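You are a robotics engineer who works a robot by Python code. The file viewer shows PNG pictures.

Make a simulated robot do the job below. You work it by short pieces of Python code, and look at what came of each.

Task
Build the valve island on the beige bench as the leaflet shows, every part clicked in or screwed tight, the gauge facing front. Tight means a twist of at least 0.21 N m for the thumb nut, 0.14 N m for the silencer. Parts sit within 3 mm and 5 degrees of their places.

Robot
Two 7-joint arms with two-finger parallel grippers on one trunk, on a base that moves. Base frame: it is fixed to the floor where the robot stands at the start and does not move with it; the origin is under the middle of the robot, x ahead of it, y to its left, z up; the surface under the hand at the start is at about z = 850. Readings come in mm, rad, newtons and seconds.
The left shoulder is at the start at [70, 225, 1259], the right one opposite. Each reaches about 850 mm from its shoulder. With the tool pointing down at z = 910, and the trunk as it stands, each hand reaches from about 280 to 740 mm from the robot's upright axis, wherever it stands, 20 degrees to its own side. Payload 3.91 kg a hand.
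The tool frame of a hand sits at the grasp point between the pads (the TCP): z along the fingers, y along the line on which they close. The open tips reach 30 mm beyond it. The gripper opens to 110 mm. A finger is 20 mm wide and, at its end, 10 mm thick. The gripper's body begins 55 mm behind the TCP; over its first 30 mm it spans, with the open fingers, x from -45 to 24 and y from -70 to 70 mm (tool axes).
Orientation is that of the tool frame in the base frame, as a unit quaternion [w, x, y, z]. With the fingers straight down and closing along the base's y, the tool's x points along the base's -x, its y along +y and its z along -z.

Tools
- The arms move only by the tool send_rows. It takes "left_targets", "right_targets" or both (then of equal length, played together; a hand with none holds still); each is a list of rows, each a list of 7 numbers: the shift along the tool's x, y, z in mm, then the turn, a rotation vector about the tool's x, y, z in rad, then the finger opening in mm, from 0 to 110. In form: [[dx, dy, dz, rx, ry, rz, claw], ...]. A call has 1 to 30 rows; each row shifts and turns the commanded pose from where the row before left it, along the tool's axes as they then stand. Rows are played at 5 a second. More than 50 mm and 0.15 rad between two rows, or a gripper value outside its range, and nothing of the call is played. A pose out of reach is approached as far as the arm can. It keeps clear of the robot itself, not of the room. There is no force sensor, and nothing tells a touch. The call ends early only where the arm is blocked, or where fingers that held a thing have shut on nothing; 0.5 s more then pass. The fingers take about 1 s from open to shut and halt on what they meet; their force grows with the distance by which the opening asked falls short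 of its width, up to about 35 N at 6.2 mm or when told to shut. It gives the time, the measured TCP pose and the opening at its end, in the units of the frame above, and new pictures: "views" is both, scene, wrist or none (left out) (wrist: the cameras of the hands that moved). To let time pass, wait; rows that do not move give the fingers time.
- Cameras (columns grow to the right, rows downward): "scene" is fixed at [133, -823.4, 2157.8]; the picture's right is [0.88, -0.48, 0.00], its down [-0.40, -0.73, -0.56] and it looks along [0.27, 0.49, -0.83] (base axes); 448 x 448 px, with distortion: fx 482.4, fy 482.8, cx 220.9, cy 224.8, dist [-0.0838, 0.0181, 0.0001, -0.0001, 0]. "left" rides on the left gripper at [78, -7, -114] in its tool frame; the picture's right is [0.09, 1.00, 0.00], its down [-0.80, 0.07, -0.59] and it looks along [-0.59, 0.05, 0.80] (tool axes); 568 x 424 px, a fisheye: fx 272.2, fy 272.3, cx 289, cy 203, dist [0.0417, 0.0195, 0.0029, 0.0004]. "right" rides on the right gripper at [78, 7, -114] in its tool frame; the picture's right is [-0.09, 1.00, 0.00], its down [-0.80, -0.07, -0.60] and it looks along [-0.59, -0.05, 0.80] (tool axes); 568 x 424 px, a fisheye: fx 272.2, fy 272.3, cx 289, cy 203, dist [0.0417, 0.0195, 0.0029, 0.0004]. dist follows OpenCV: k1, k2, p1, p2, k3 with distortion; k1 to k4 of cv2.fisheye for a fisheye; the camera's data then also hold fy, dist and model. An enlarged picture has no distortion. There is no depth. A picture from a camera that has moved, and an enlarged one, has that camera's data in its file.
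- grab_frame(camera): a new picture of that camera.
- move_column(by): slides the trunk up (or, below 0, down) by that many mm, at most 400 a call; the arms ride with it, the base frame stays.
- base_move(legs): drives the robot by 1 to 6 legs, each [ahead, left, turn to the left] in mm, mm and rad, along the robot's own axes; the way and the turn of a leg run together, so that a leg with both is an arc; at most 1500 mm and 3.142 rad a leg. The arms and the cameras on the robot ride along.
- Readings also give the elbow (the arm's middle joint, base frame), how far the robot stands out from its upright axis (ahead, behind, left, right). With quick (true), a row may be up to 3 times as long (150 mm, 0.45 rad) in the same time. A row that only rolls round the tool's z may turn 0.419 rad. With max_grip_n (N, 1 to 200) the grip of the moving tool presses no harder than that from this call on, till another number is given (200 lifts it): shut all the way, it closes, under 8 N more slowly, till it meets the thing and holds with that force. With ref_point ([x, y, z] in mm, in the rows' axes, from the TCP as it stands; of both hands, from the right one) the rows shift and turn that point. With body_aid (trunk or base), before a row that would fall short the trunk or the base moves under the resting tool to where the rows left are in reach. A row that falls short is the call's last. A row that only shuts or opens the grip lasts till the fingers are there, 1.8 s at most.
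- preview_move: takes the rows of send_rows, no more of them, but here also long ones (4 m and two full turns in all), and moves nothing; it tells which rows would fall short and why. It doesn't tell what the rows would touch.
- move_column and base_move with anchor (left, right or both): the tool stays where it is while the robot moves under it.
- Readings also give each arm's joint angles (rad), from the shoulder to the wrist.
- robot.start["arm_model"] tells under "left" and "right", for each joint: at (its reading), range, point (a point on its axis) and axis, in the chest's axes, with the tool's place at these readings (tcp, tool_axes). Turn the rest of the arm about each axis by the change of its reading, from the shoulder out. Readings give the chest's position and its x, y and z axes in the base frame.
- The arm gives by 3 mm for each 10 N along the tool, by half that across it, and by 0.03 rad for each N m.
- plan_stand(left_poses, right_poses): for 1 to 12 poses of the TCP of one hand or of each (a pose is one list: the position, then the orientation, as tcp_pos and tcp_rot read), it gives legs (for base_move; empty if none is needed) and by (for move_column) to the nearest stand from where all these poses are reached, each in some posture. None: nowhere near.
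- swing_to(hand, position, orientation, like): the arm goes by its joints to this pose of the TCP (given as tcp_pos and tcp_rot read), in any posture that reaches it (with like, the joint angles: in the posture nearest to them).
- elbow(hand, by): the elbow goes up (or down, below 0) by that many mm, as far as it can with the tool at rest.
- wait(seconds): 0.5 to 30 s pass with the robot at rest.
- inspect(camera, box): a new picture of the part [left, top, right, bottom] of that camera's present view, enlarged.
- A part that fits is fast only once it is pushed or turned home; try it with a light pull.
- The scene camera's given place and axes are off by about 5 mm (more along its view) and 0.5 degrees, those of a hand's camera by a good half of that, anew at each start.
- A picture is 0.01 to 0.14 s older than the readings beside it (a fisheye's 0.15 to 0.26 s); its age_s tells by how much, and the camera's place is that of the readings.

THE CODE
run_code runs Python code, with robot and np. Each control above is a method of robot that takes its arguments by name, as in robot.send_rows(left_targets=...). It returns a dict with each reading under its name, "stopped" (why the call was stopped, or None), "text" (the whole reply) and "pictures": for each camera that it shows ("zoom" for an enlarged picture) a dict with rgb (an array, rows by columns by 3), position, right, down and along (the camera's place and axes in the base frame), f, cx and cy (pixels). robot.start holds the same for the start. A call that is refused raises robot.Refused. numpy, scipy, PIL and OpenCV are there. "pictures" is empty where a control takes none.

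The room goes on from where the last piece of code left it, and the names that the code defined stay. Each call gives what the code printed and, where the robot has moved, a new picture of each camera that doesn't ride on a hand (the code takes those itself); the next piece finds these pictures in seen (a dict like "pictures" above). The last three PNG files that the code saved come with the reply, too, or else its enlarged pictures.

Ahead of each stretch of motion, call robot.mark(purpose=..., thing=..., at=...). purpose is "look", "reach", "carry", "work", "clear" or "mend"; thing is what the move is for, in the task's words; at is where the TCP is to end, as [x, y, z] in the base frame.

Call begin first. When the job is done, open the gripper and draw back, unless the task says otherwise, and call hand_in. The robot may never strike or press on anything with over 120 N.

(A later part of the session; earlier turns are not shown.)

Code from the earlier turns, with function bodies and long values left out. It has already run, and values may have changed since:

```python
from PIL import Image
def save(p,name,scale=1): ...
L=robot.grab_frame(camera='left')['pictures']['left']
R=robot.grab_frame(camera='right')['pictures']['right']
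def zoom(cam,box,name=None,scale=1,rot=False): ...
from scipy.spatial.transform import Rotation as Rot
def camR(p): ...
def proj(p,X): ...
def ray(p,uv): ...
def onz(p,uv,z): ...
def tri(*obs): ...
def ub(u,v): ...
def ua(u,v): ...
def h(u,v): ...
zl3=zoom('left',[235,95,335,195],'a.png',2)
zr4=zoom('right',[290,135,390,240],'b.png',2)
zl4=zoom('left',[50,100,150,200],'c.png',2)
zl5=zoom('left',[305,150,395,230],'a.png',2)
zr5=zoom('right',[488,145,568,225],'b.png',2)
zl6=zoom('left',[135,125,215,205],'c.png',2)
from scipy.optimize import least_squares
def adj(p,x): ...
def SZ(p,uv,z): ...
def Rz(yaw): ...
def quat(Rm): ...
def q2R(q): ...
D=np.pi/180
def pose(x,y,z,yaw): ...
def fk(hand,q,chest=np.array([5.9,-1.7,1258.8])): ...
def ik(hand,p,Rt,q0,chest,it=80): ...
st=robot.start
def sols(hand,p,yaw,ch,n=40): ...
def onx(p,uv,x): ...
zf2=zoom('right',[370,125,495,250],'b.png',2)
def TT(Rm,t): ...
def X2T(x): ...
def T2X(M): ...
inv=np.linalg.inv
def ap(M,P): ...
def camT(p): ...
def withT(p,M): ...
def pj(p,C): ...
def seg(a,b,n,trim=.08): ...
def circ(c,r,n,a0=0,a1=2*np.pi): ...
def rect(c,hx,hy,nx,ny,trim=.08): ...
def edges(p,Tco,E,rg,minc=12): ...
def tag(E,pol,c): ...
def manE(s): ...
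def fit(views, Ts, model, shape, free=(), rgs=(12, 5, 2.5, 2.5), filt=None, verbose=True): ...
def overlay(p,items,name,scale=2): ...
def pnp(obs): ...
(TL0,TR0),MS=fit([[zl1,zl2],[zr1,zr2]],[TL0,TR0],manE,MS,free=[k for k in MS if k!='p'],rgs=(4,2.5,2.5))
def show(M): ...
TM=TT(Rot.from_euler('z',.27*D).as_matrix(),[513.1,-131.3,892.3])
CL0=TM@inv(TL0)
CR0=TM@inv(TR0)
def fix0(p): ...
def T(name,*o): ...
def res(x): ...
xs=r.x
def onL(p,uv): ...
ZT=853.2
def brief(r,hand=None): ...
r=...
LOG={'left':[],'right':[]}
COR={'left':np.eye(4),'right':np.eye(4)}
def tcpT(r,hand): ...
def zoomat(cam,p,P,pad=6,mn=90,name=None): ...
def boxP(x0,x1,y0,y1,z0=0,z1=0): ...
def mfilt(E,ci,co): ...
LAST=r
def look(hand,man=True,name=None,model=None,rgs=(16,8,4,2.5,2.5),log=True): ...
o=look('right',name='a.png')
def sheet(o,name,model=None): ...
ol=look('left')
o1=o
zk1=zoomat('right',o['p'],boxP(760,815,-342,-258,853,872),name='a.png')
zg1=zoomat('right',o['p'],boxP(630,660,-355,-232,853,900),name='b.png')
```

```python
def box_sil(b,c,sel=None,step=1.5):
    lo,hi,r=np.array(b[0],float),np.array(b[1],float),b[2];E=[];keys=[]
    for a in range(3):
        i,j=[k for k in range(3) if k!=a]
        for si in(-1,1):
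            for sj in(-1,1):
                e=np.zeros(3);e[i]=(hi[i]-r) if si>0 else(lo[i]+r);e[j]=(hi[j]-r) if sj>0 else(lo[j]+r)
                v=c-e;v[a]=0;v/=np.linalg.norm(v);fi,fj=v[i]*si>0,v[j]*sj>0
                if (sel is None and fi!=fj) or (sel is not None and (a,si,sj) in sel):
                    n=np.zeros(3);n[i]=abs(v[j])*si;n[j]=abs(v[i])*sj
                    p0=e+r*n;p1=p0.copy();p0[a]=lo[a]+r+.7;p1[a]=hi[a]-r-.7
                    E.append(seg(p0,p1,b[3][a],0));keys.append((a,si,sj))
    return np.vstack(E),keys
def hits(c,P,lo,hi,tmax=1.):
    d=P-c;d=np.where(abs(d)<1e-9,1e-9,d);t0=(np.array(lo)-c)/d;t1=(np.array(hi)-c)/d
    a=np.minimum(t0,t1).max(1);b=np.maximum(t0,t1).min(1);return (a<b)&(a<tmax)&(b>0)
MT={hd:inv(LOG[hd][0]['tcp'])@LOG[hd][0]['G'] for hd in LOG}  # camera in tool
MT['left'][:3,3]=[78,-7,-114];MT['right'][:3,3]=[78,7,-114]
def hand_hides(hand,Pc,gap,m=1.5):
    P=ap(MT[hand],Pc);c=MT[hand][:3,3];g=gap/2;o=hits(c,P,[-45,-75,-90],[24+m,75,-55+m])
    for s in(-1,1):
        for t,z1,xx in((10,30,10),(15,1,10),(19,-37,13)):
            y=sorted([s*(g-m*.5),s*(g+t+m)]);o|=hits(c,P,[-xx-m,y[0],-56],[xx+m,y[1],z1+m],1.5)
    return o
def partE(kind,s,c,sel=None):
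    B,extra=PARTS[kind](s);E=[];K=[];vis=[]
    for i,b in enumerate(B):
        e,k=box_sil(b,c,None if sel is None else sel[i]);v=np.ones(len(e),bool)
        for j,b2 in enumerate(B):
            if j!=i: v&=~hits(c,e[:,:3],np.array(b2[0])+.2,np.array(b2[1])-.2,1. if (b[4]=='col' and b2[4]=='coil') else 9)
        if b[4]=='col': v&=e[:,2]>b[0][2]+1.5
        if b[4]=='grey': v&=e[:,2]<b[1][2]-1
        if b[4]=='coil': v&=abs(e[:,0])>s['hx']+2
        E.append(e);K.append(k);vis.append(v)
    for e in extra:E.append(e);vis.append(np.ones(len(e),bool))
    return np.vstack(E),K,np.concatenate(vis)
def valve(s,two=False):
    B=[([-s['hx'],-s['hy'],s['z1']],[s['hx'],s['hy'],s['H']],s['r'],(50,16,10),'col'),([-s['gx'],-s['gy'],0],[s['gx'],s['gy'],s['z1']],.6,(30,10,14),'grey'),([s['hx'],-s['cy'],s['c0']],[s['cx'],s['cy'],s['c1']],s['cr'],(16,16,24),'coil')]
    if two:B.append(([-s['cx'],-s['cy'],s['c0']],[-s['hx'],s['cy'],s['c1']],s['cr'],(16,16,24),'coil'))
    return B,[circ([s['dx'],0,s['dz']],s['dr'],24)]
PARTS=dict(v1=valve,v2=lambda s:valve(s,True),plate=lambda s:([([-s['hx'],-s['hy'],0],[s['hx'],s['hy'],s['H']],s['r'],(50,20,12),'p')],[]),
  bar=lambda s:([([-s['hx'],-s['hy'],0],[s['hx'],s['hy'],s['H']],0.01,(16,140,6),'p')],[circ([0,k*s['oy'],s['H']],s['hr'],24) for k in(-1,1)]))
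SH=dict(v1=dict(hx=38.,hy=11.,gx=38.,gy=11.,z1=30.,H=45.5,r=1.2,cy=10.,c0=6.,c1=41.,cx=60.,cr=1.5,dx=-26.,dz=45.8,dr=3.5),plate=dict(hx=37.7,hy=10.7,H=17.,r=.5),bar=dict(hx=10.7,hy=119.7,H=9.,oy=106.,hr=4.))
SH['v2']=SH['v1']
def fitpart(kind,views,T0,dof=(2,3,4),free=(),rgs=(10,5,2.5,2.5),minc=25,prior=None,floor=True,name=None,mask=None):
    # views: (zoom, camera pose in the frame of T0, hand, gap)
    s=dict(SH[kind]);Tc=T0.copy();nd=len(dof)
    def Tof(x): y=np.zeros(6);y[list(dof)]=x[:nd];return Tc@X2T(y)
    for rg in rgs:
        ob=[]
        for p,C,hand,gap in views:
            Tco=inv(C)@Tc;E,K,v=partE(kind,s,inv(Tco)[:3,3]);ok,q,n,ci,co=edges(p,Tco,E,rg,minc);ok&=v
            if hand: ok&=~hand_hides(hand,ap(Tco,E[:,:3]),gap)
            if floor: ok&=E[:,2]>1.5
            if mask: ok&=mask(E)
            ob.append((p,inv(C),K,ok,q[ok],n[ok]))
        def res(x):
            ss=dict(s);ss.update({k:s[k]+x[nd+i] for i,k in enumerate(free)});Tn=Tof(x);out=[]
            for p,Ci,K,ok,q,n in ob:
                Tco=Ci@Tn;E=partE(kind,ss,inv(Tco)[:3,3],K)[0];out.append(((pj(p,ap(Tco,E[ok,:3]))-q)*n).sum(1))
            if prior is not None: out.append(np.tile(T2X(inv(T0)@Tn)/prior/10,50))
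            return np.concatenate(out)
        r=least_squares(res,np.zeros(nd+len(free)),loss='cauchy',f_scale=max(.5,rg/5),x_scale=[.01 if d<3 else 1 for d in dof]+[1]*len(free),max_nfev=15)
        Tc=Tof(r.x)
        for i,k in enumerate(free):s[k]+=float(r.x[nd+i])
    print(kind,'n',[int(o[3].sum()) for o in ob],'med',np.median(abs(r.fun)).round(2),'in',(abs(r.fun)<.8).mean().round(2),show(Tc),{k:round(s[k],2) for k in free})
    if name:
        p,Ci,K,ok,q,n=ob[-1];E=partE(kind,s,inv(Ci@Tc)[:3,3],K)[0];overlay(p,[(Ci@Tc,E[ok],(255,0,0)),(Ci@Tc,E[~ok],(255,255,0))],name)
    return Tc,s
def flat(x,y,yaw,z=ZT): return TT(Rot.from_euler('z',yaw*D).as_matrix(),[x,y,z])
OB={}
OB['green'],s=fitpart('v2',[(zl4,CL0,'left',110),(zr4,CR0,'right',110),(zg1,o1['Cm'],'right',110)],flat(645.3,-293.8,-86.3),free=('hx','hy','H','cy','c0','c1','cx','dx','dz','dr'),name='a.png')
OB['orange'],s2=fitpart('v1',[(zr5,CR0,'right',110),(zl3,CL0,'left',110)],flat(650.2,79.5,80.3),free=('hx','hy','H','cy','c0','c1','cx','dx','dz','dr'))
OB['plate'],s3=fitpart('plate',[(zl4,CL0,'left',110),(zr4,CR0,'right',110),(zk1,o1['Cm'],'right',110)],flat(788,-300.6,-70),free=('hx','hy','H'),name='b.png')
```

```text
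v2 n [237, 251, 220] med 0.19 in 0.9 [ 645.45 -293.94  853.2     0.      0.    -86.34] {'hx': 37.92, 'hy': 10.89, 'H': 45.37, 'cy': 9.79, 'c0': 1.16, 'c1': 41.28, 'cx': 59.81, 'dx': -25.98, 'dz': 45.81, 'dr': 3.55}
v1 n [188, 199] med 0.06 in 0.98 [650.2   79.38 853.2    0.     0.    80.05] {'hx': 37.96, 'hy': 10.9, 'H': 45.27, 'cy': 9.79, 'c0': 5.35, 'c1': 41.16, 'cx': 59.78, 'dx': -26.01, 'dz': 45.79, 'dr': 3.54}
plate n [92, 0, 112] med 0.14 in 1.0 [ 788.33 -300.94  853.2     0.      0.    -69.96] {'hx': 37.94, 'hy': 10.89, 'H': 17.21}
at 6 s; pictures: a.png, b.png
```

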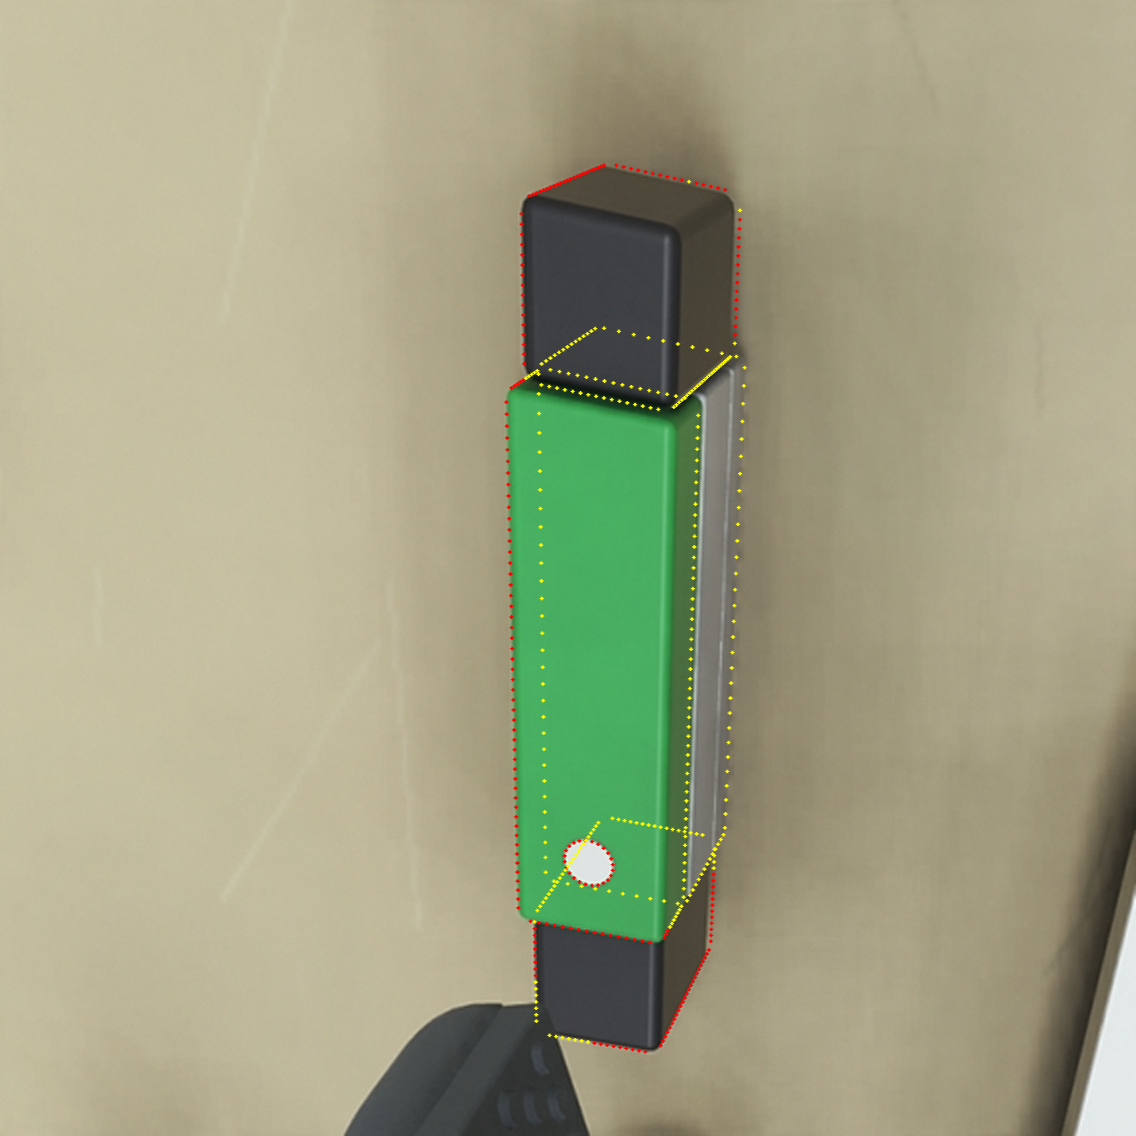

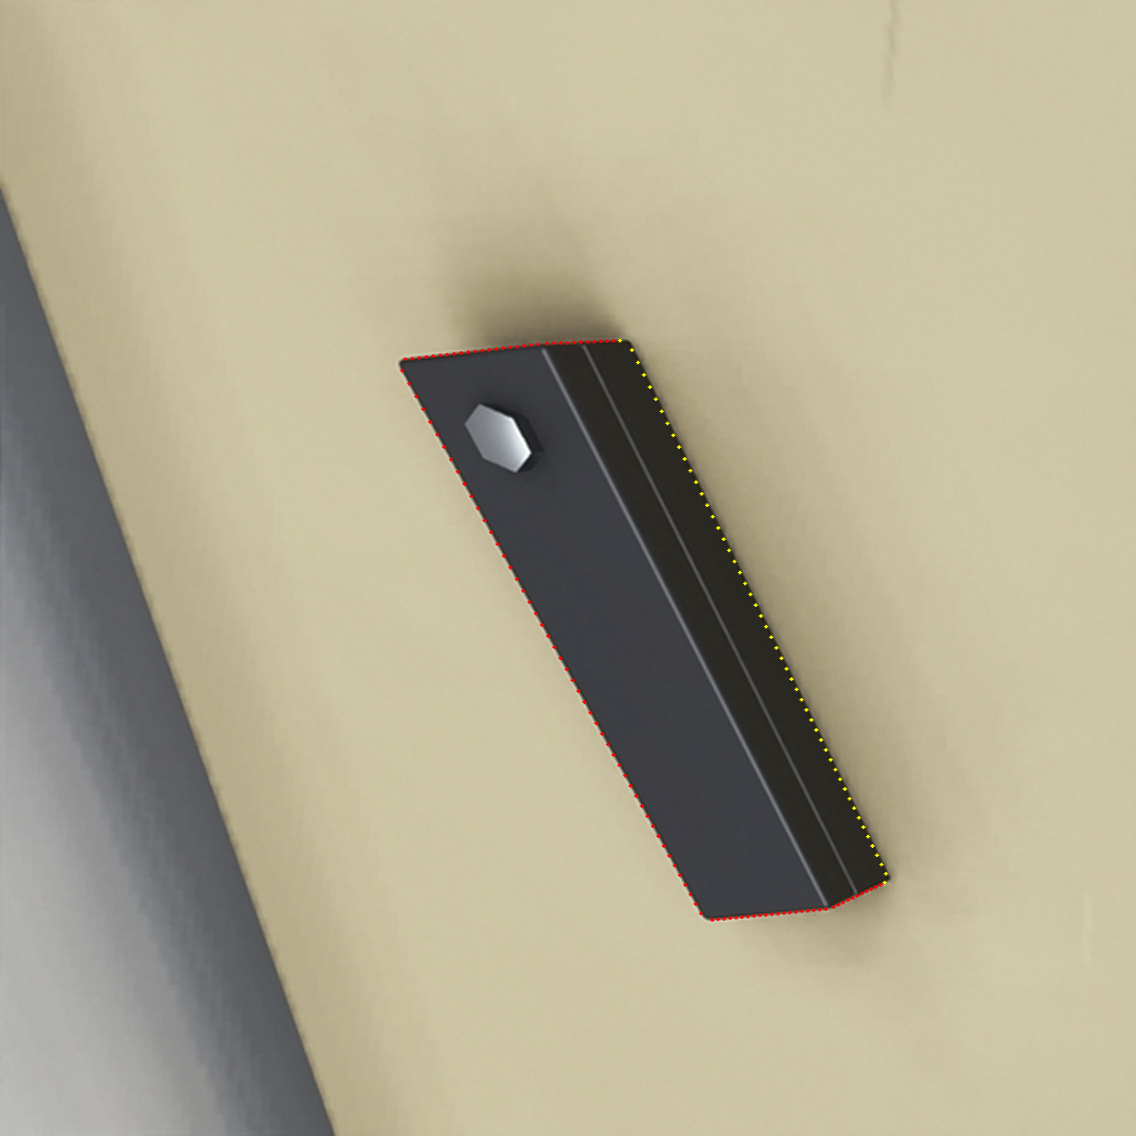

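```python
ZT=853.45
SH['v1'].update(hx=37.95,hy=10.9,gx=37.95,gy=10.95,H=45.05,cy=9.8,c0=5.1,c1=40.95,cx=59.8,dx=-26.,dz=45.55,dr=3.54)
SH['plate'].update(hx=37.95,hy=10.92,H=16.96)
for k in OB: OB[k][2,3]=ZT
def flat(x,y,yaw,z=None): return TT(Rot.from_euler('z',yaw*D).as_matrix(),[x,y,ZT if z is None else z])
robot.mark(purpose='reach',thing='black blanking plate',at=[788,-301,887])
LAST=robot.base_move(legs=[[160,0,0]]);brief(LAST);print(LAST['robot x, y, heading'])
o2=look('right',name='a.png');print(show(inv(o2['tcp'])@o2['G']))
ol2=look('left',name='b.png');print(show(inv(ol2['tcp'])@ol2['G']))
```

```text
left [ 720.9   94.  1189.4] yaw,tx,ty [0.11 0.11 0.11] gap 110.0 q [ 2.27  0.17 -2.13  1.22 -1.46  0.78  2.47] el [ 465.9  255.8 1442.9]
right [ 722.9 -327.9 1059.4] yaw,tx,ty [110.2   0.    0. ] gap 110.0 q [ 2.21  0.67 -2.43  1.42 -1.22  0.54  0.28] el [ 439.4 -400.2 1391.8]
t 8.9 stopped None chest [ 169.3   -1.2 1257.5]
[164.4, 1.2, 0.0]
fit n 135 med 0.152 in 0.98
manifold seen at [ 513.32 -132.37  895.71    0.45    0.23    0.45]
[  77.9     5.76 -115.8   -27.66  -30.11   91.28]
Traceback (most recent call last):
  File "code24", line 10, in <module>
    ol2=look('left',name='b.png');print(show(inv(ol2['tcp'])@ol2['G']))
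  File "code21", line 8, in look
    (Tcm,),_=fit([zs],[inv(C)@TM],model or manE,MS,rgs=rgs,filt=mfilt)
             ~~~^^^^^^^^^^^^^^^^^^^^^^^^^^^^^^^^^^^^^^^^^^^^^^^^^^^^^^
  File "code16", line 62, in fit
    r=least_squares(res,np.zeros(6*len(Ts)+len(free)),loss='cauchy',f_scale=max(.4,rg/6),x_scale=([.01]*3+[1]*3)*len(Ts)+[1]*len(free))
  File "code16", line 61, in res
    return np.concatenate([((pj(p,ap(Ts[vi]@X2T(x[6*vi:6*vi+6]),EE[ix,:3]))-q)*n).sum(1) for vi,p,ix,q,n in ob])
           ~~~~~~~~~~~~~~^^^^^^^^^^^^^^^^^^^^^^^^^^^^^^^^^^^^^^^^^^^^^^^^^^^^^^^^^^^^^^^^^^^^^^^^^^^^^^^^^^^^^^^
ValueError: need at least one array to concatenate
at 9 s; pictures: scene, a.png
```

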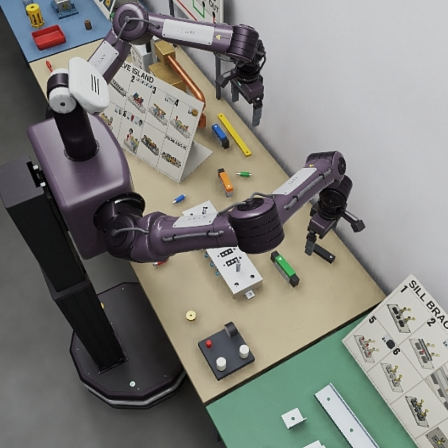

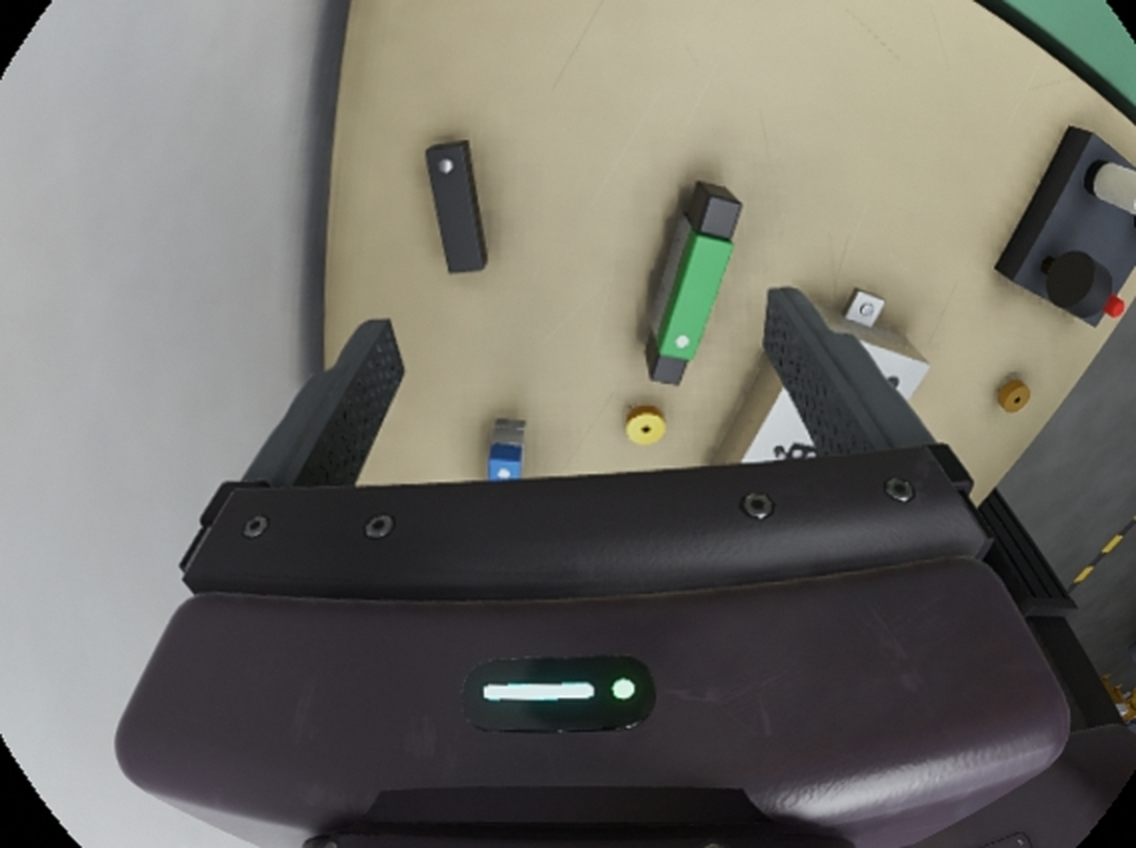

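```python
LOG['right'].pop()
ol2=look('left',man=False,name='a.png');print(show(inv(ol2['tcp'])@ol2['G']))
VB=boxP(-60,60,-11,11,0,45)
zg2=zoomat('right',o2['p'],ap(OB['green'],VB));zk2=zoomat('right',o2['p'],ap(OB['plate'],boxP(-38,38,-11,11,0,17)))
fitpart('v2',[(zg2,o2['G'],'right',110)],OB['green'],dof=range(6),rgs=(20,10,5,2.5,2.5))
fitpart('v2',[(zg1,o1['G'],'right',110)],OB['green'],dof=range(6),rgs=(20,10,5,2.5,2.5))
fitpart('v2',[(zr4,camT(R),'right',110)],OB['green'],dof=range(6),rgs=(20,10,5,2.5,2.5))
fitpart('plate',[(zk2,o2['G'],'right',110)],OB['plate'],dof=(2,3,4,5),rgs=(20,10,5,2.5,2.5))
COR['left']=inv(camT(L))@CL0
ol2=look('left',man=False)
zo2=zoomat('left',ol2['p'],ap(OB['orange'],VB));fitpart('v1',[(zo2,ol2['C'],'left',110)],OB['orange'],dof=(2,3,4,5))
b2=flat(721.5,-110.6,98.4);zb2=zoomat('left',ol2['p'],ap(b2,VB));OB['blue2'],_=fitpart('v1',[(zb2,ol2['C'],'left',110)],b2)
b1=flat(740.8,295,-91.3);zb1=zoomat('left',ol2['p'],ap(b1,VB));OB['blue1'],_=fitpart('v1',[(zr5,CR0,'right',110),(zl5,CL0,'left',110)],b1)
zs6=zoom('scene',[140,30,270,160],'b.png',2)
zl7=zoom('left',[320,0,520,200],'c.png',2)
znA2=zoomat('right',o2['p'],boxP(315,345,-303,-273,853,866))
znB2=zoomat('right',o2['p'],boxP(617,647,-195,-165,853,866))
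zh2=zoom('right',[488,95,568,175])
```

```text
[  80.75   -8.21 -114.36  -29.45  -26.95   81.86]
v2 n [219] med 0.09 in 1.0 [ 646.52 -294.72  856.13    0.21    0.05  -86.15] {}
v2 n [221] med 0.07 in 1.0 [ 645.18 -294.42  854.36   -0.17    0.08  -86.33] {}
v2 n [245] med 0.28 in 0.79 [ 642.35 -292.15  854.76   -3.53    4.13  -85.99] {}
plate n [92] med 0.04 in 0.99 [ 789.41 -300.94  855.42    0.      0.    -69.86] {}
v1 n [190] med 0.2 in 0.99 [648.89  80.55 854.46   0.     0.    80.05] {}
v1 n [145] med 0.19 in 0.97 [ 718.97 -110.93  853.45    0.      0.     98.84] {}
v1 n [69, 63] med 0.14 in 1.0 [742.49 297.69 853.45   0.     0.   -90.09] {}
at 9 s; pictures: a.png, b.png, c.png
```

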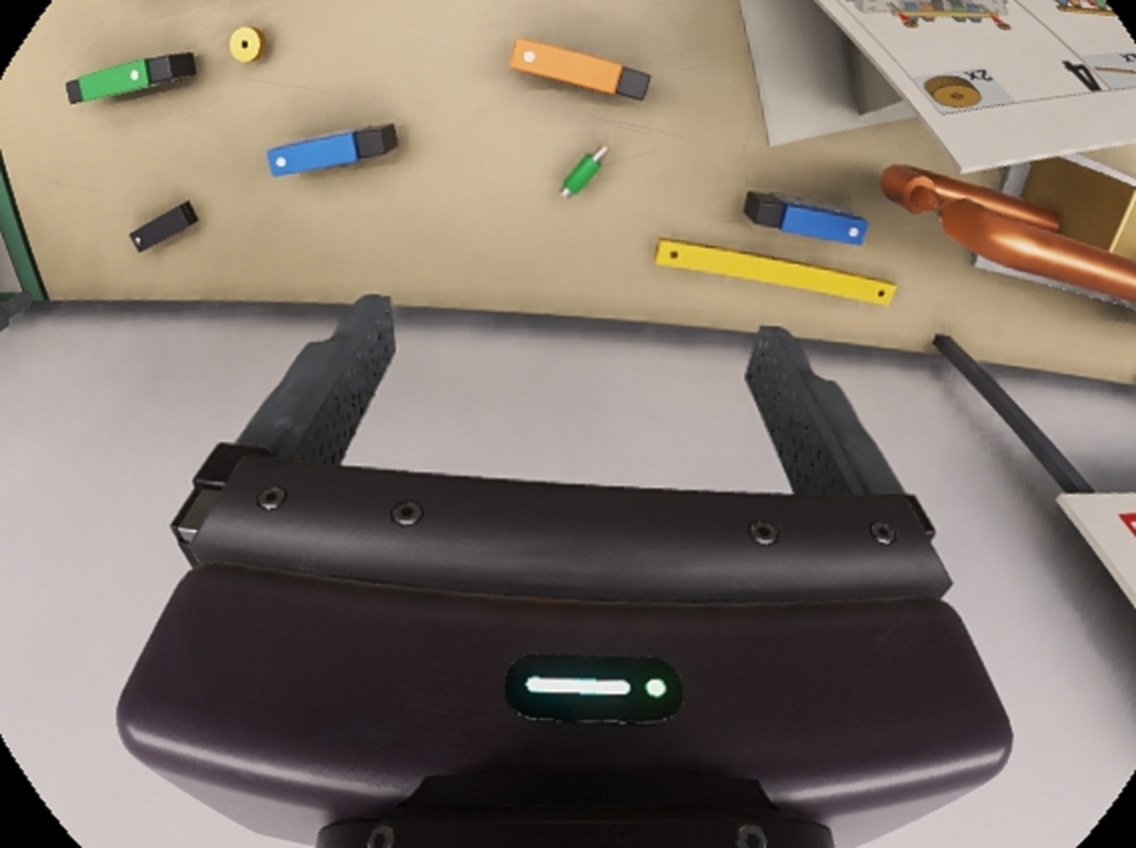

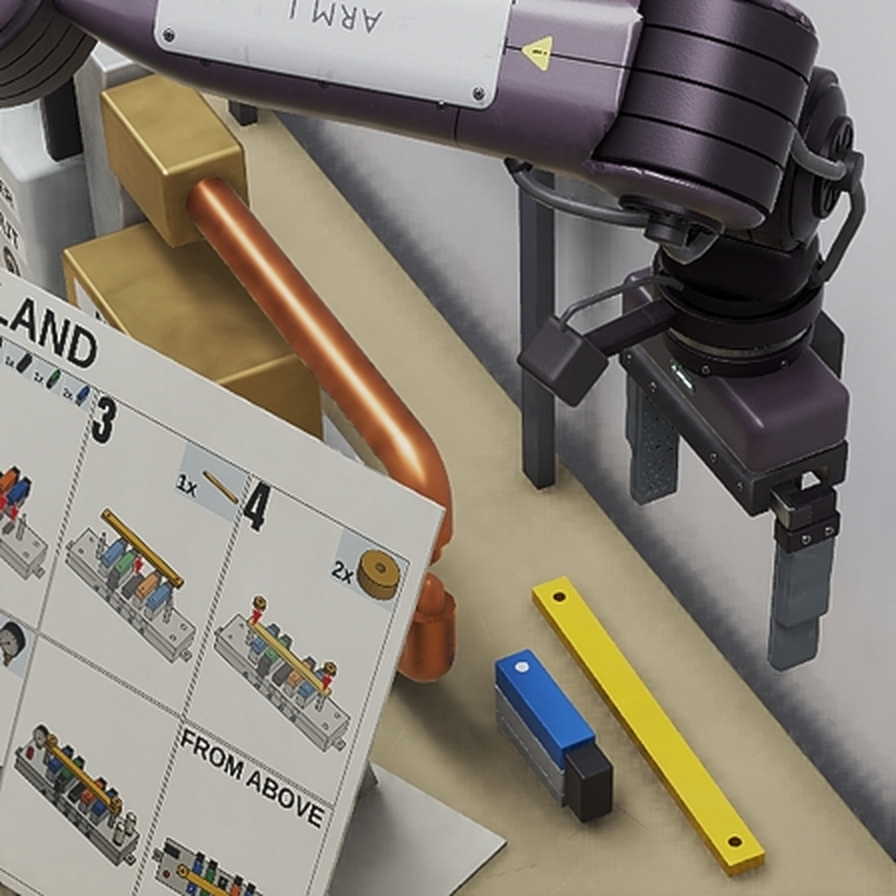

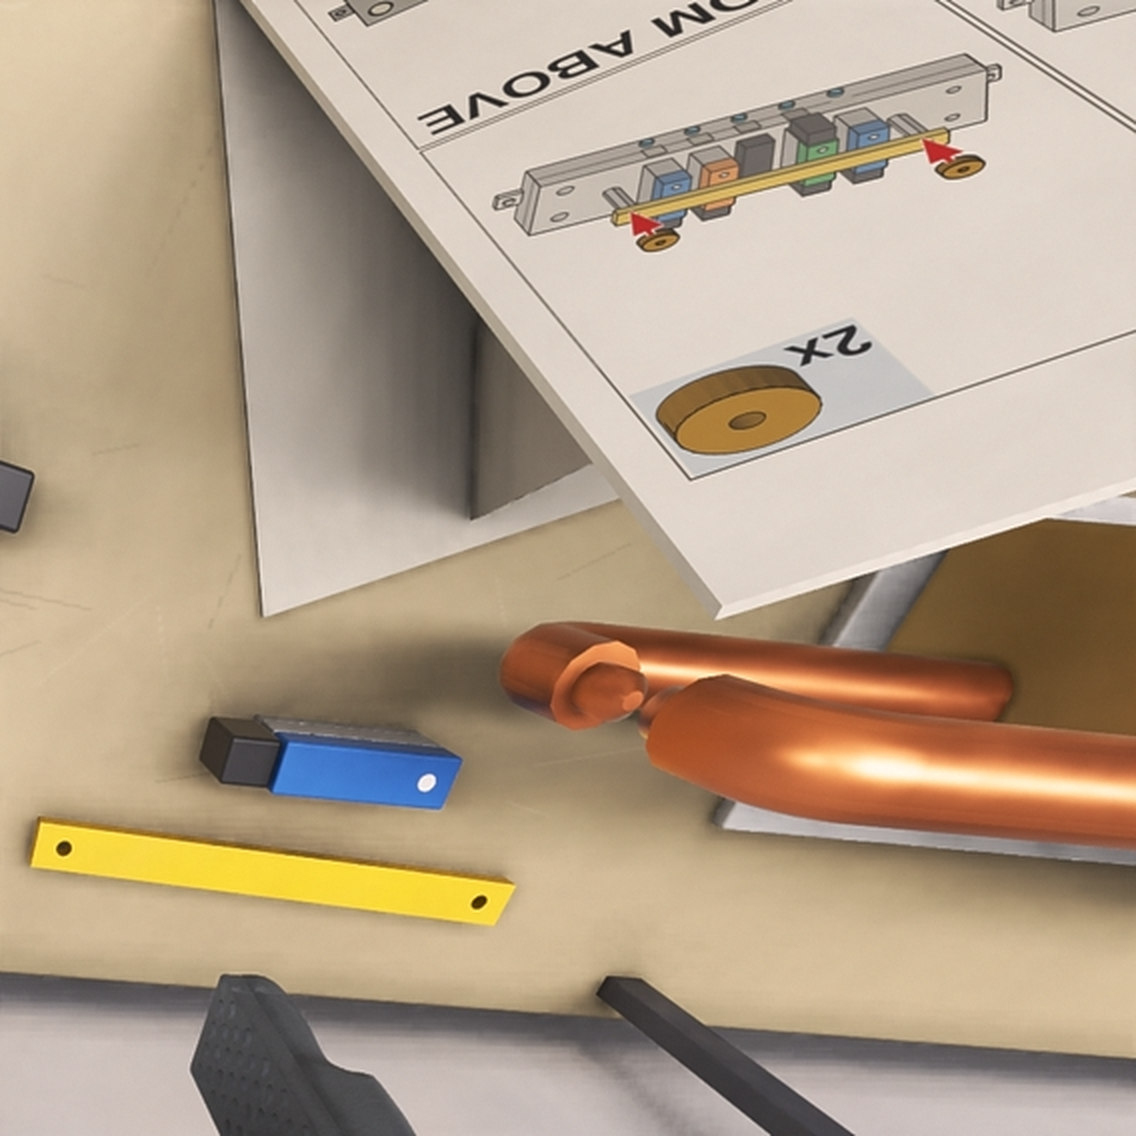

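```python
To,_=fitpart('v1',[(zo2,ol2['C'],'left',110)],OB['orange'],dof=(2,3,4,5))
CL2=ol2['C'].copy();CL2[:3,3]+=OB['orange'][:3,3]-To[:3,3]
OB['blue2'],_=fitpart('v1',[(zb2,CL2,'left',110),(zl6,CL0,'left',110)],OB['blue2'])
OB['blue1'],_=fitpart('v1',[(zr5,CR0,'right',110),(zl5,CL0,'left',110),(zb1,CL2,'left',110)],OB['blue1'])
zbar=zoomat('left',ol2['p'],boxP(785,818,168,412,853,863))
OB['bar'],sb=fitpart('bar',[(zr5,CR0,'right',110),(zl5,CL0,'left',110),(zbar,CL2,'left',110)],flat(801.4,290.4,-2.3),free=('hx','hy','H','oy','hr'))
a=adj(zs6,xs);b=withT(zl7,CL2)
for n,u,v in[('tip',(432,578),(632,700)),('leaf corner',(445,508),(716,617)),('dot',(522,667),(427,782)),('bar h2',(559,597),(479,902)),('upper end',(428,548),(690,722)),('upper bend',(415,460),(800,765)),('lower bend',(428,660),(545,665))]:
    print(n,tri((a,h(*u)),(b,h(*v))))
print(onz(b,h(0,973),ZT),onz(b,h(1136,1058),ZT))
zs7=zoom('scene',[180,80,240,140],'a.png',2)
zl8=zoom('left',[420,55,520,155],'b.png',2)
```

```text
v1 n [190] med 0.2 in 0.99 [648.89  80.55 854.46   0.     0.    80.05] {}
v1 n [147, 46] med 0.26 in 0.9 [ 720.08 -111.62  853.45    0.      0.     98.89] {}
v1 n [69, 62, 174] med 0.22 in 0.93 [742.82 297.67 853.45   0.     0.   -90.31] {}
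bar n [154, 111, 212] med 0.11 in 0.99 [801.97 290.35 853.45   0.     0.    -2.38] {'hx': 10.85, 'hy': 119.62, 'H': 8.55, 'oy': 105.88, 'hr': 3.69}
tip (array([691.18, 328.34, 982.34]), [0.6500556583835668, 0.6500556583837144])
leaf corner (array([ 655.58,  236.5 , 1114.79]), [0.43173634004980393, 0.4317363400497664])
dot (array([742.69, 324.48, 897.67]), [0.24514965224972404, 0.2451496522497293])
bar h2 (array([806.36, 397.43, 860.79]), [0.5288117639771089, 0.5288117639770024])
upper end (array([694.27, 339.86, 993.69]), [1.9347284753292926, 1.9347284753292417])
upper bend (array([ 691.93,  338.41, 1047.82]), [3.9922897607581396, 3.9922897607581787])
lower bend (array([693.24, 341.72, 911.74]), [0.6811210126500197, 0.6811210126502331])
[870.66 166.   853.45] [867.49 820.12 853.45]
at 9 s; pictures: a.png, b.png
```

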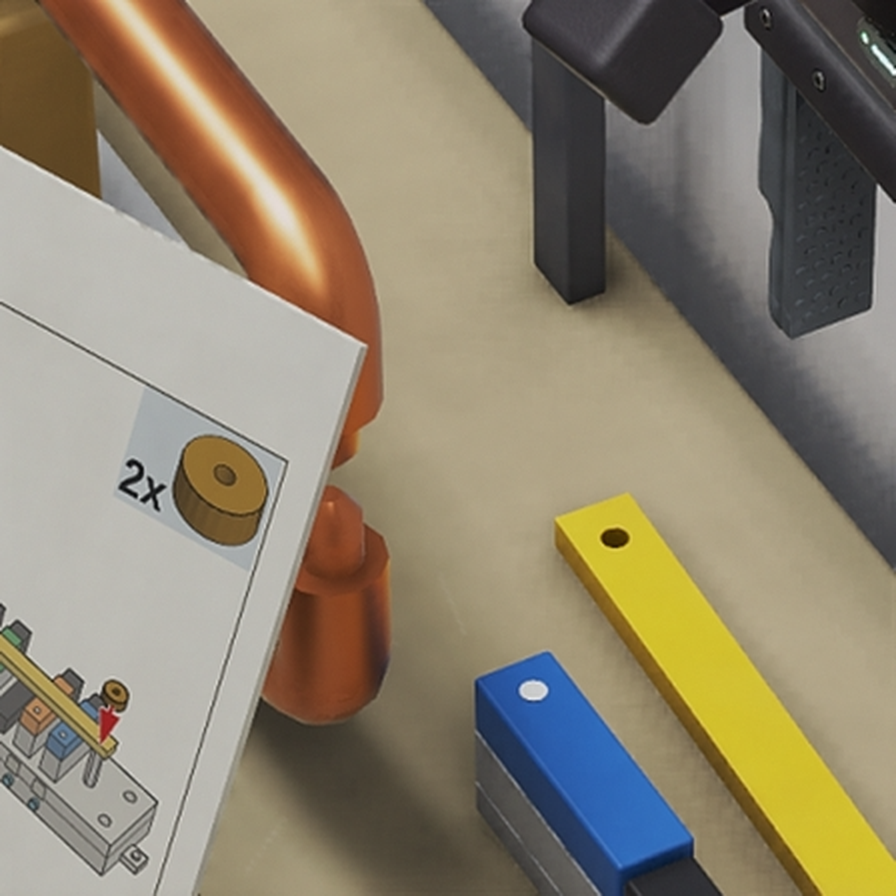

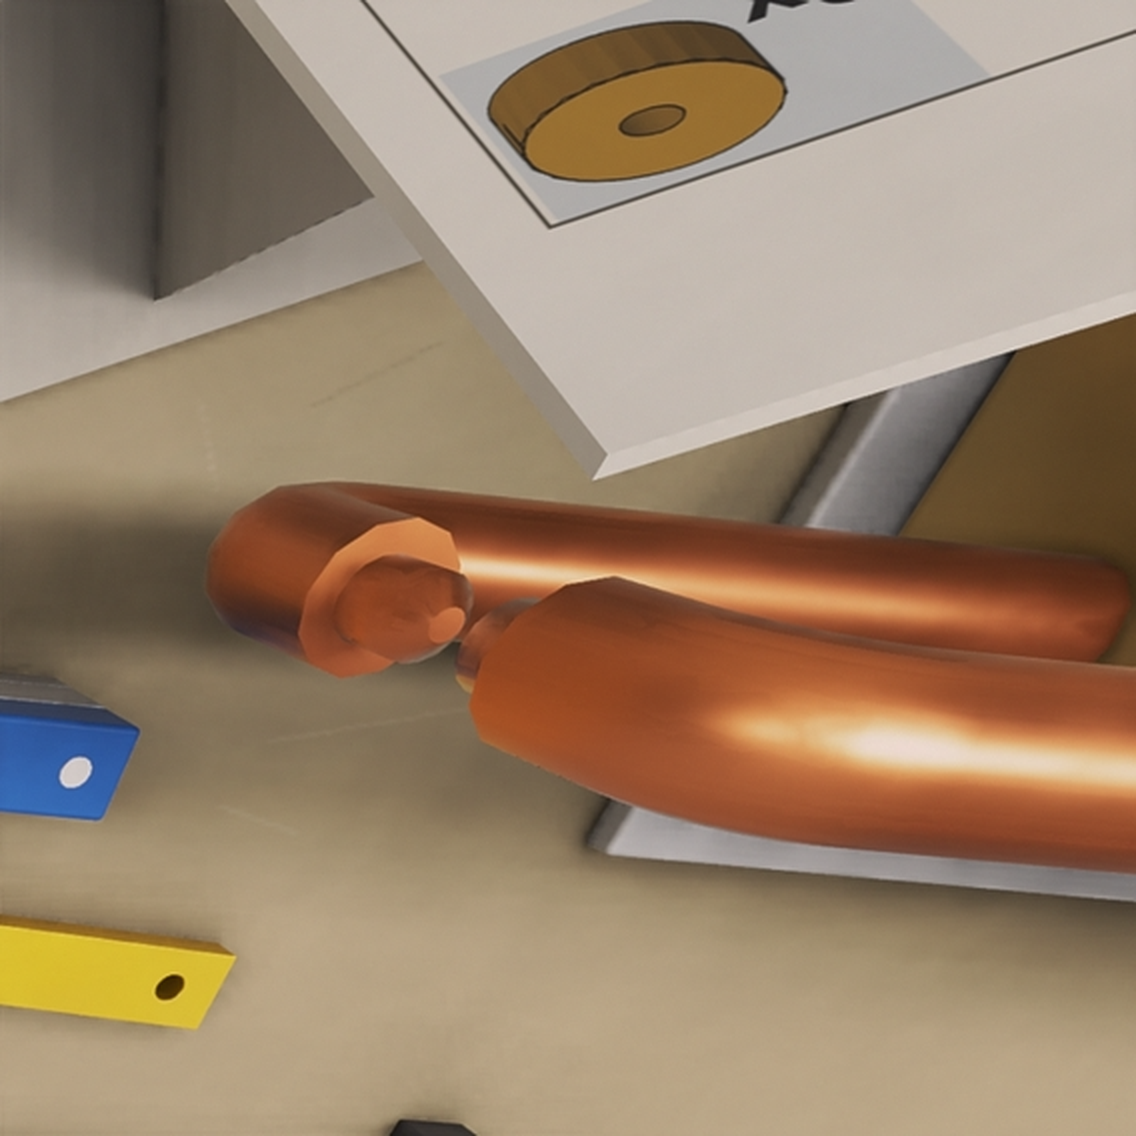

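```python
from scipy.spatial.transform import Slerp
NOM={hd:MT[hd].copy() for hd in MT}
def P(x,y,z,yaw,tilt=0.): return np.array([x,y,z,yaw,tilt],float)
def PT(w): return TT(Rz(w[3]*D)@Rot.from_euler('y',w[4]*D).as_matrix(),w[:3])
CMD={'right':PT(P(722.6,-328.3,1060.0,110)),'left':PT(P(720.5,92.5,1189.3,0))}
YAW={'right':110.,'left':0.};GAP={'right':110.,'left':110.}
def T2W(M,near):
    y=M[:3,1];yaw=np.arctan2(-y[0],y[1])/D;yaw+=360*round((near-yaw)/360)
    Rr=Rz(yaw*D).T@M[:3,:3];return np.r_[M[:3,3],yaw,np.arctan2(Rr[0,2],Rr[2,2])/D]
def plan(hand,wps,v=42.,w=8.2,rad=35.,acc=14.,end=None):
    w0=T2W(CMD[hand],YAW[hand]);W=[w0]+[np.array(x,float) for x in wps]
    sc=np.array([1,1,1,v/w,v/w]);nrm=lambda d:max(np.linalg.norm(d[:3]),np.linalg.norm(d[3:])*v/w,1e-9)
    pts=[W[0]]
    for i in range(1,len(W)-1):
        a,b,c=W[i-1],W[i],W[i+1];ra=min(rad,nrm(b-a)*.5)/nrm(b-a);rc=min(rad,nrm(c-b)*.5)/nrm(c-b)
        p0=b+(a-b)*ra;p2=b+(c-b)*rc
        pts+=[(1-t)**2*p0+2*t*(1-t)*b+t*t*p2 for t in np.linspace(0,1,12)]
    pts.append(W[-1]);pts=np.array(pts);s=np.r_[0,np.cumsum([nrm(d) for d in np.diff(pts,axis=0)])]
    n=1
    while True:
        k=np.arange(n);st_=np.minimum(v,acc*(np.minimum(k,n-1-k)+.5))
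        if st_.sum()>=s[-1]:break
        n+=1
    ss=np.cumsum(st_)*s[-1]/st_.sum()
    Wi=np.stack([np.interp(ss,s,pts[:,j]) for j in range(5)],1)
    e0=T2X(inv(PT(w0))@CMD[hand]);e1=T2X(inv(PT(W[-1]))@end) if end is not None else np.zeros(6)
    return [PT(x)@X2T(e0+(e1-e0)*f) for x,f in zip(Wi,ss/s[-1])],W[-1][3]
def rows_of(hand,Ts,gaps):
    out=[];c=CMD[hand]
    for t,g in zip(Ts,gaps):
        x=T2X(inv(c)@t);out.append([*map(float,x[3:]),*map(float,x[:3]),float(g)]);c=t
    return out
HIST={'left':[],'right':[]}
def play(hand,Ts,gaps,quiet=False,**kw):
    global LAST
    rows=rows_of(hand,Ts,gaps)
    for i in range(0,len(rows),30):
        LAST=robot.send_rows(**{hand+'_targets':rows[i:i+30]},**kw);j=min(i+30,len(rows))-1
        CMD[hand]=Ts[j];GAP[hand]=gaps[j]
        if LAST['stopped']:
            print(LAST['text']);raise RuntimeError('stopped: '+str(LAST['stopped']))
    HIST[hand].append((CMD[hand].copy(),tcpT(LAST,hand)))
    if not quiet:
        brief(LAST,hand);print('  rows',len(rows),'meas-cmd',np.array(LAST[hand+'_tcp_pos'])-CMD[hand][:3,3],show(inv(CMD[hand])@tcpT(LAST,hand))[3:])
    return LAST
def go(hand,wps,gap=None,gs=(0.,.6),preview=False,kw={},**k):
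    Ts,yaw=plan(hand,wps,**k);g0=GAP[hand];g1=g0 if gap is None else gap
    f=np.clip(((np.arange(len(Ts))+1)/len(Ts)-gs[0])/(gs[1]-gs[0]),0,1);gaps=g0+(g1-g0)*f
    if abs(g1-g0)<30: gaps=np.where(f>0,g1,g0)
    else: gaps=np.where(abs(gaps-g1)<4,g1,gaps)
    if preview:
        print(len(Ts),robot.preview_move(**{hand+'_targets':rows_of(hand,Ts,gaps)[:30]})['text']);return Ts
    YAW[hand]=yaw
    return play(hand,Ts,gaps,**kw)
def grip(hand,g,**kw): return play(hand,[CMD[hand]],[g],**kw)
px,py=OB['plate'][:2,3]
go('right',[P(px,py,970,110),P(px,py,886,110)],gap=44,preview=True)
go('right',[P(px,py,975,110),P(px,py,925,110)],gap=44)
o3=look('right',man=False,name='a.png')
zk3=zoomat('right',o3['p'],ap(OB['plate'],boxP(-38,38,-11,11,0,17)),pad=12)
Tk,_=fitpart('plate',[(zk3,o3['G'],'right',44)],OB['plate'],dof=range(6),rgs=(25,12,5,2.5,2.5),name='b.png',floor=False,prior=np.array([.01,.01,1,99,99,99]))
zf44=zoom('right',[220,120,360,260],'c.png',2)
print(show(o3['G']@inv(NOM['right'])))
```

```text
8 every row is in reach
right [ 788.5 -300.6  923.4] yaw,tx,ty [110.2   0.    0. ] gap 43.7 q [ 1.7   0.47 -2.2   0.94 -1.15  0.42  0.17] el [ 504.5 -347.  1282.7]
t 10.7 stopped None chest [ 169.4   -0.8 1257.7]
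  rows 7 meas-cmd [ 0.17  0.34 -1.6 ] [ 0.   0.  -0.2]
plate n [130] med 0.01 in 0.99 [ 788.9  -302.74  853.84    0.46    0.37  -69.98] {}
[ 786.68 -301.53  924.2  -147.6   102.82   -0.3 ]
at 11 s; pictures: scene, a.png, b.png, c.png
```

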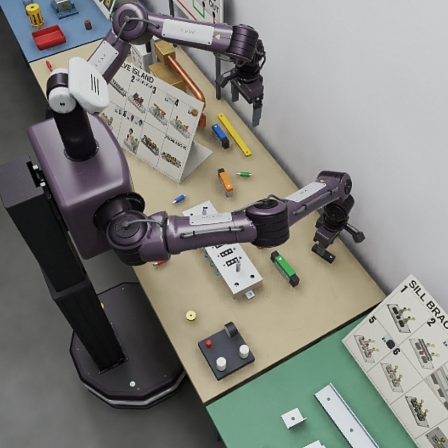

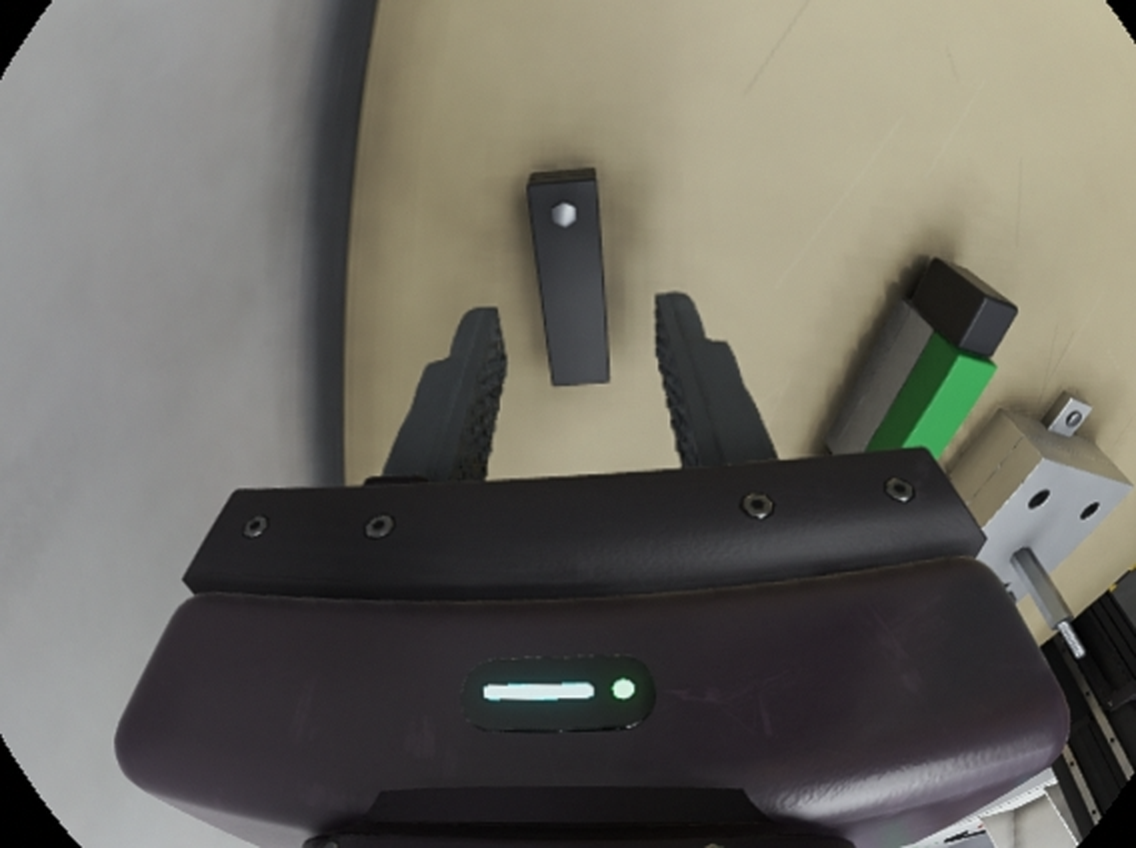

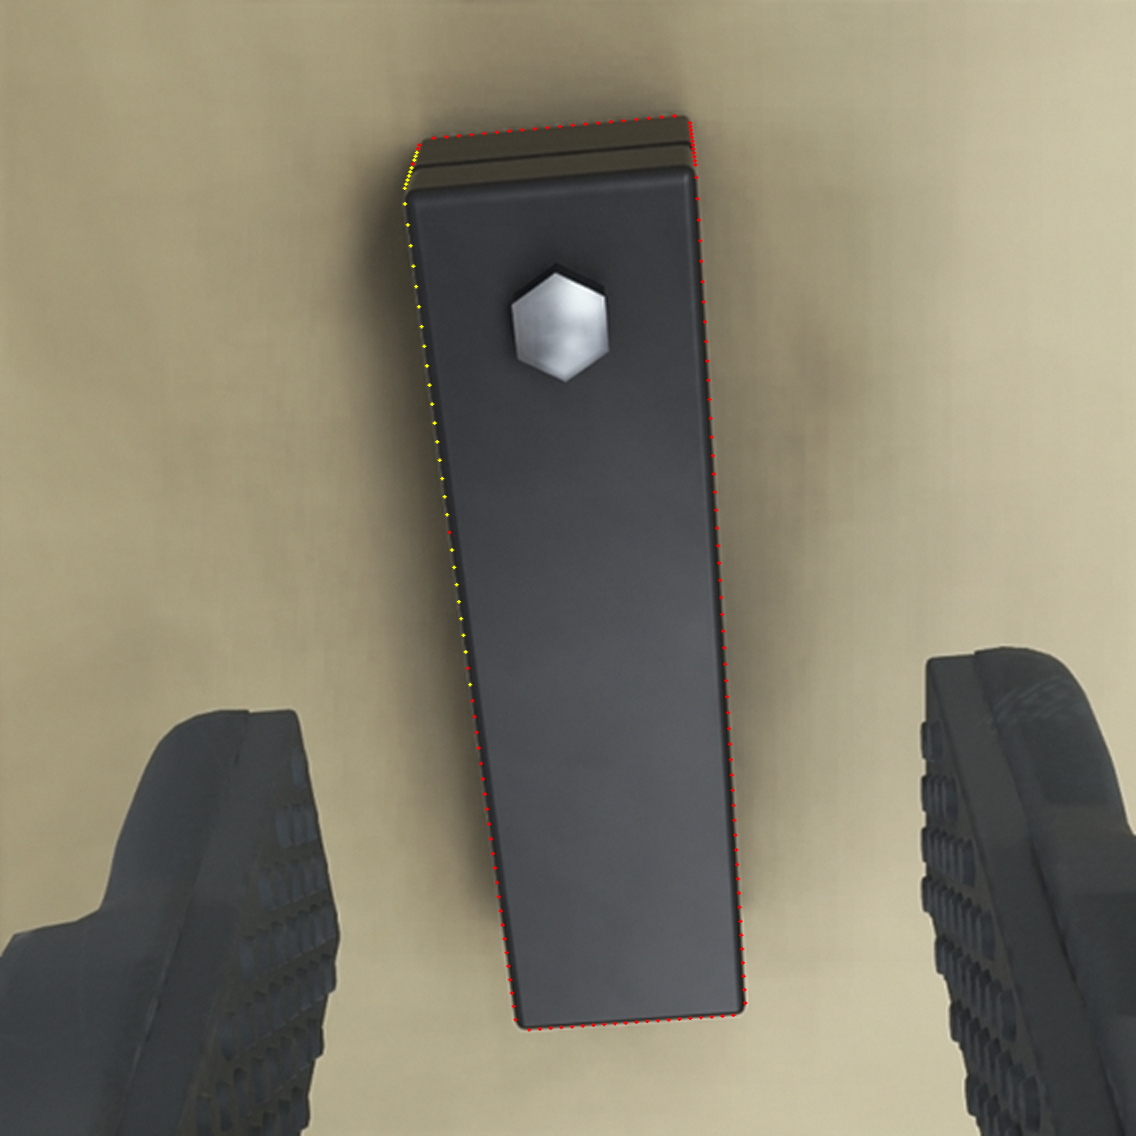

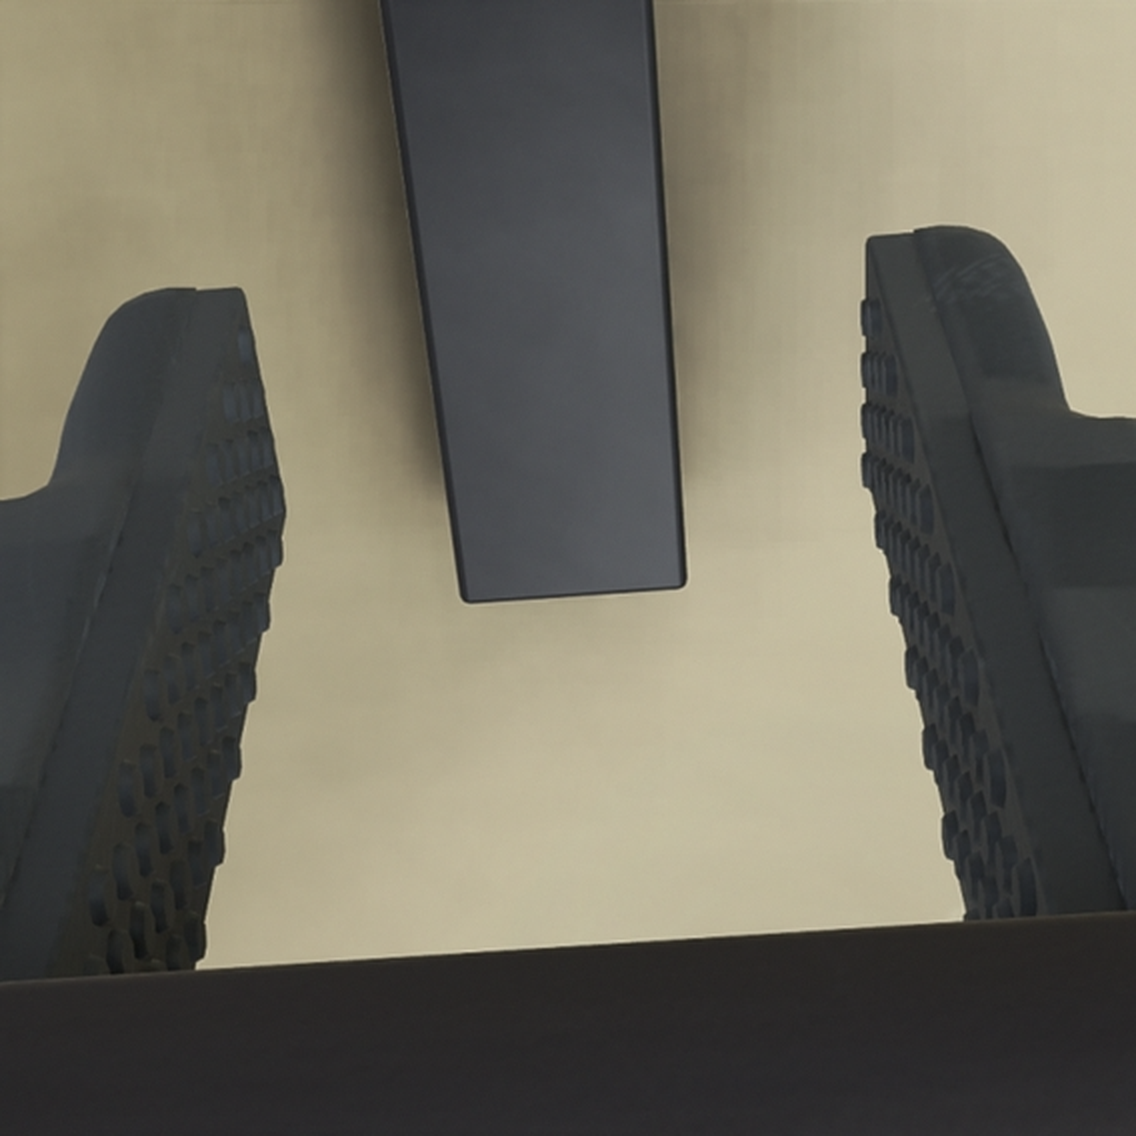

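```python
# mean given mount rotation
def meanT(Ts):
    return TT(Rot.from_matrix([t[:3,:3] for t in Ts]).mean().as_matrix(),np.mean([t[:3,3] for t in Ts],0))
mr=meanT([inv(o['tcp'])@o['G'] for o in (LOG['right'][0],o1,o2,o3)]);ml=meanT([inv(o['tcp'])@o['G'] for o in (LOG['left'][0],ol,ol2)])
np.set_printoptions(precision=4);print(mr,ml,sep='\n');np.set_printoptions(precision=2)
NOM['right'][:3,:3]=mr[:3,:3];NOM['left'][:3,:3]=ml[:3,:3]
def fingerfit(hand,obs,M=None):
    M=NOM[hand] if M is None else M
    def res(x): return np.concatenate([pj(p,ap(inv(M),[[x[0],x[1]+s*(g/2+x[3]),x[2]]]))[0]-h(*uv) for p,g,s,uv in obs])
    r=least_squares(res,[10,0,30,2]);print(r.x,r.fun);return r.x
fo1=[(zf44,44,-1,(196,288)),(zf44,44,1,(913,229)),(zf2,110,1,(156,280)),(zr4,110,1,(1104,97))]
fo2=[(zf44,44,-1,(282,517)),(zf44,44,1,(868,487)),(zf2,110,1,(86,491)),(zr4,110,1,(996,417))]
fingerfit('right',fo1);fingerfit('right',fo2)
print('plate in tool',show(inv(PT(P(0,0,0,180)))@NOM['right']@inv(o3['G'])@Tk))
```

```text
[[  -0.0873   -0.801    -0.5923   77.9283]
 [   0.9962   -0.0698   -0.0525    7.5883]
 [   0.0007   -0.5946    0.804  -114.3017]
 [   0.        0.        0.        1.    ]]
[[   0.0891   -0.802    -0.5907   79.8615]
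 [   0.996     0.072     0.0524   -8.1905]
 [   0.0005   -0.593     0.8052 -114.1825]
 [   0.        0.        0.        1.    ]]
[12.46  0.54 25.66  3.88] [-0.03 -0.31  0.03  0.32 -0.35 -0.19  0.23  0.11]
[-7.3   0.39 25.45  0.71] [-0.02 -0.29 -0.53 -7.1  -0.33  1.57  0.63  4.5 ]
plate in tool [  2.     1.72 -70.45   0.09   0.55  -0.16]
at 11 s; pictures: none, as the robot has not moved
```

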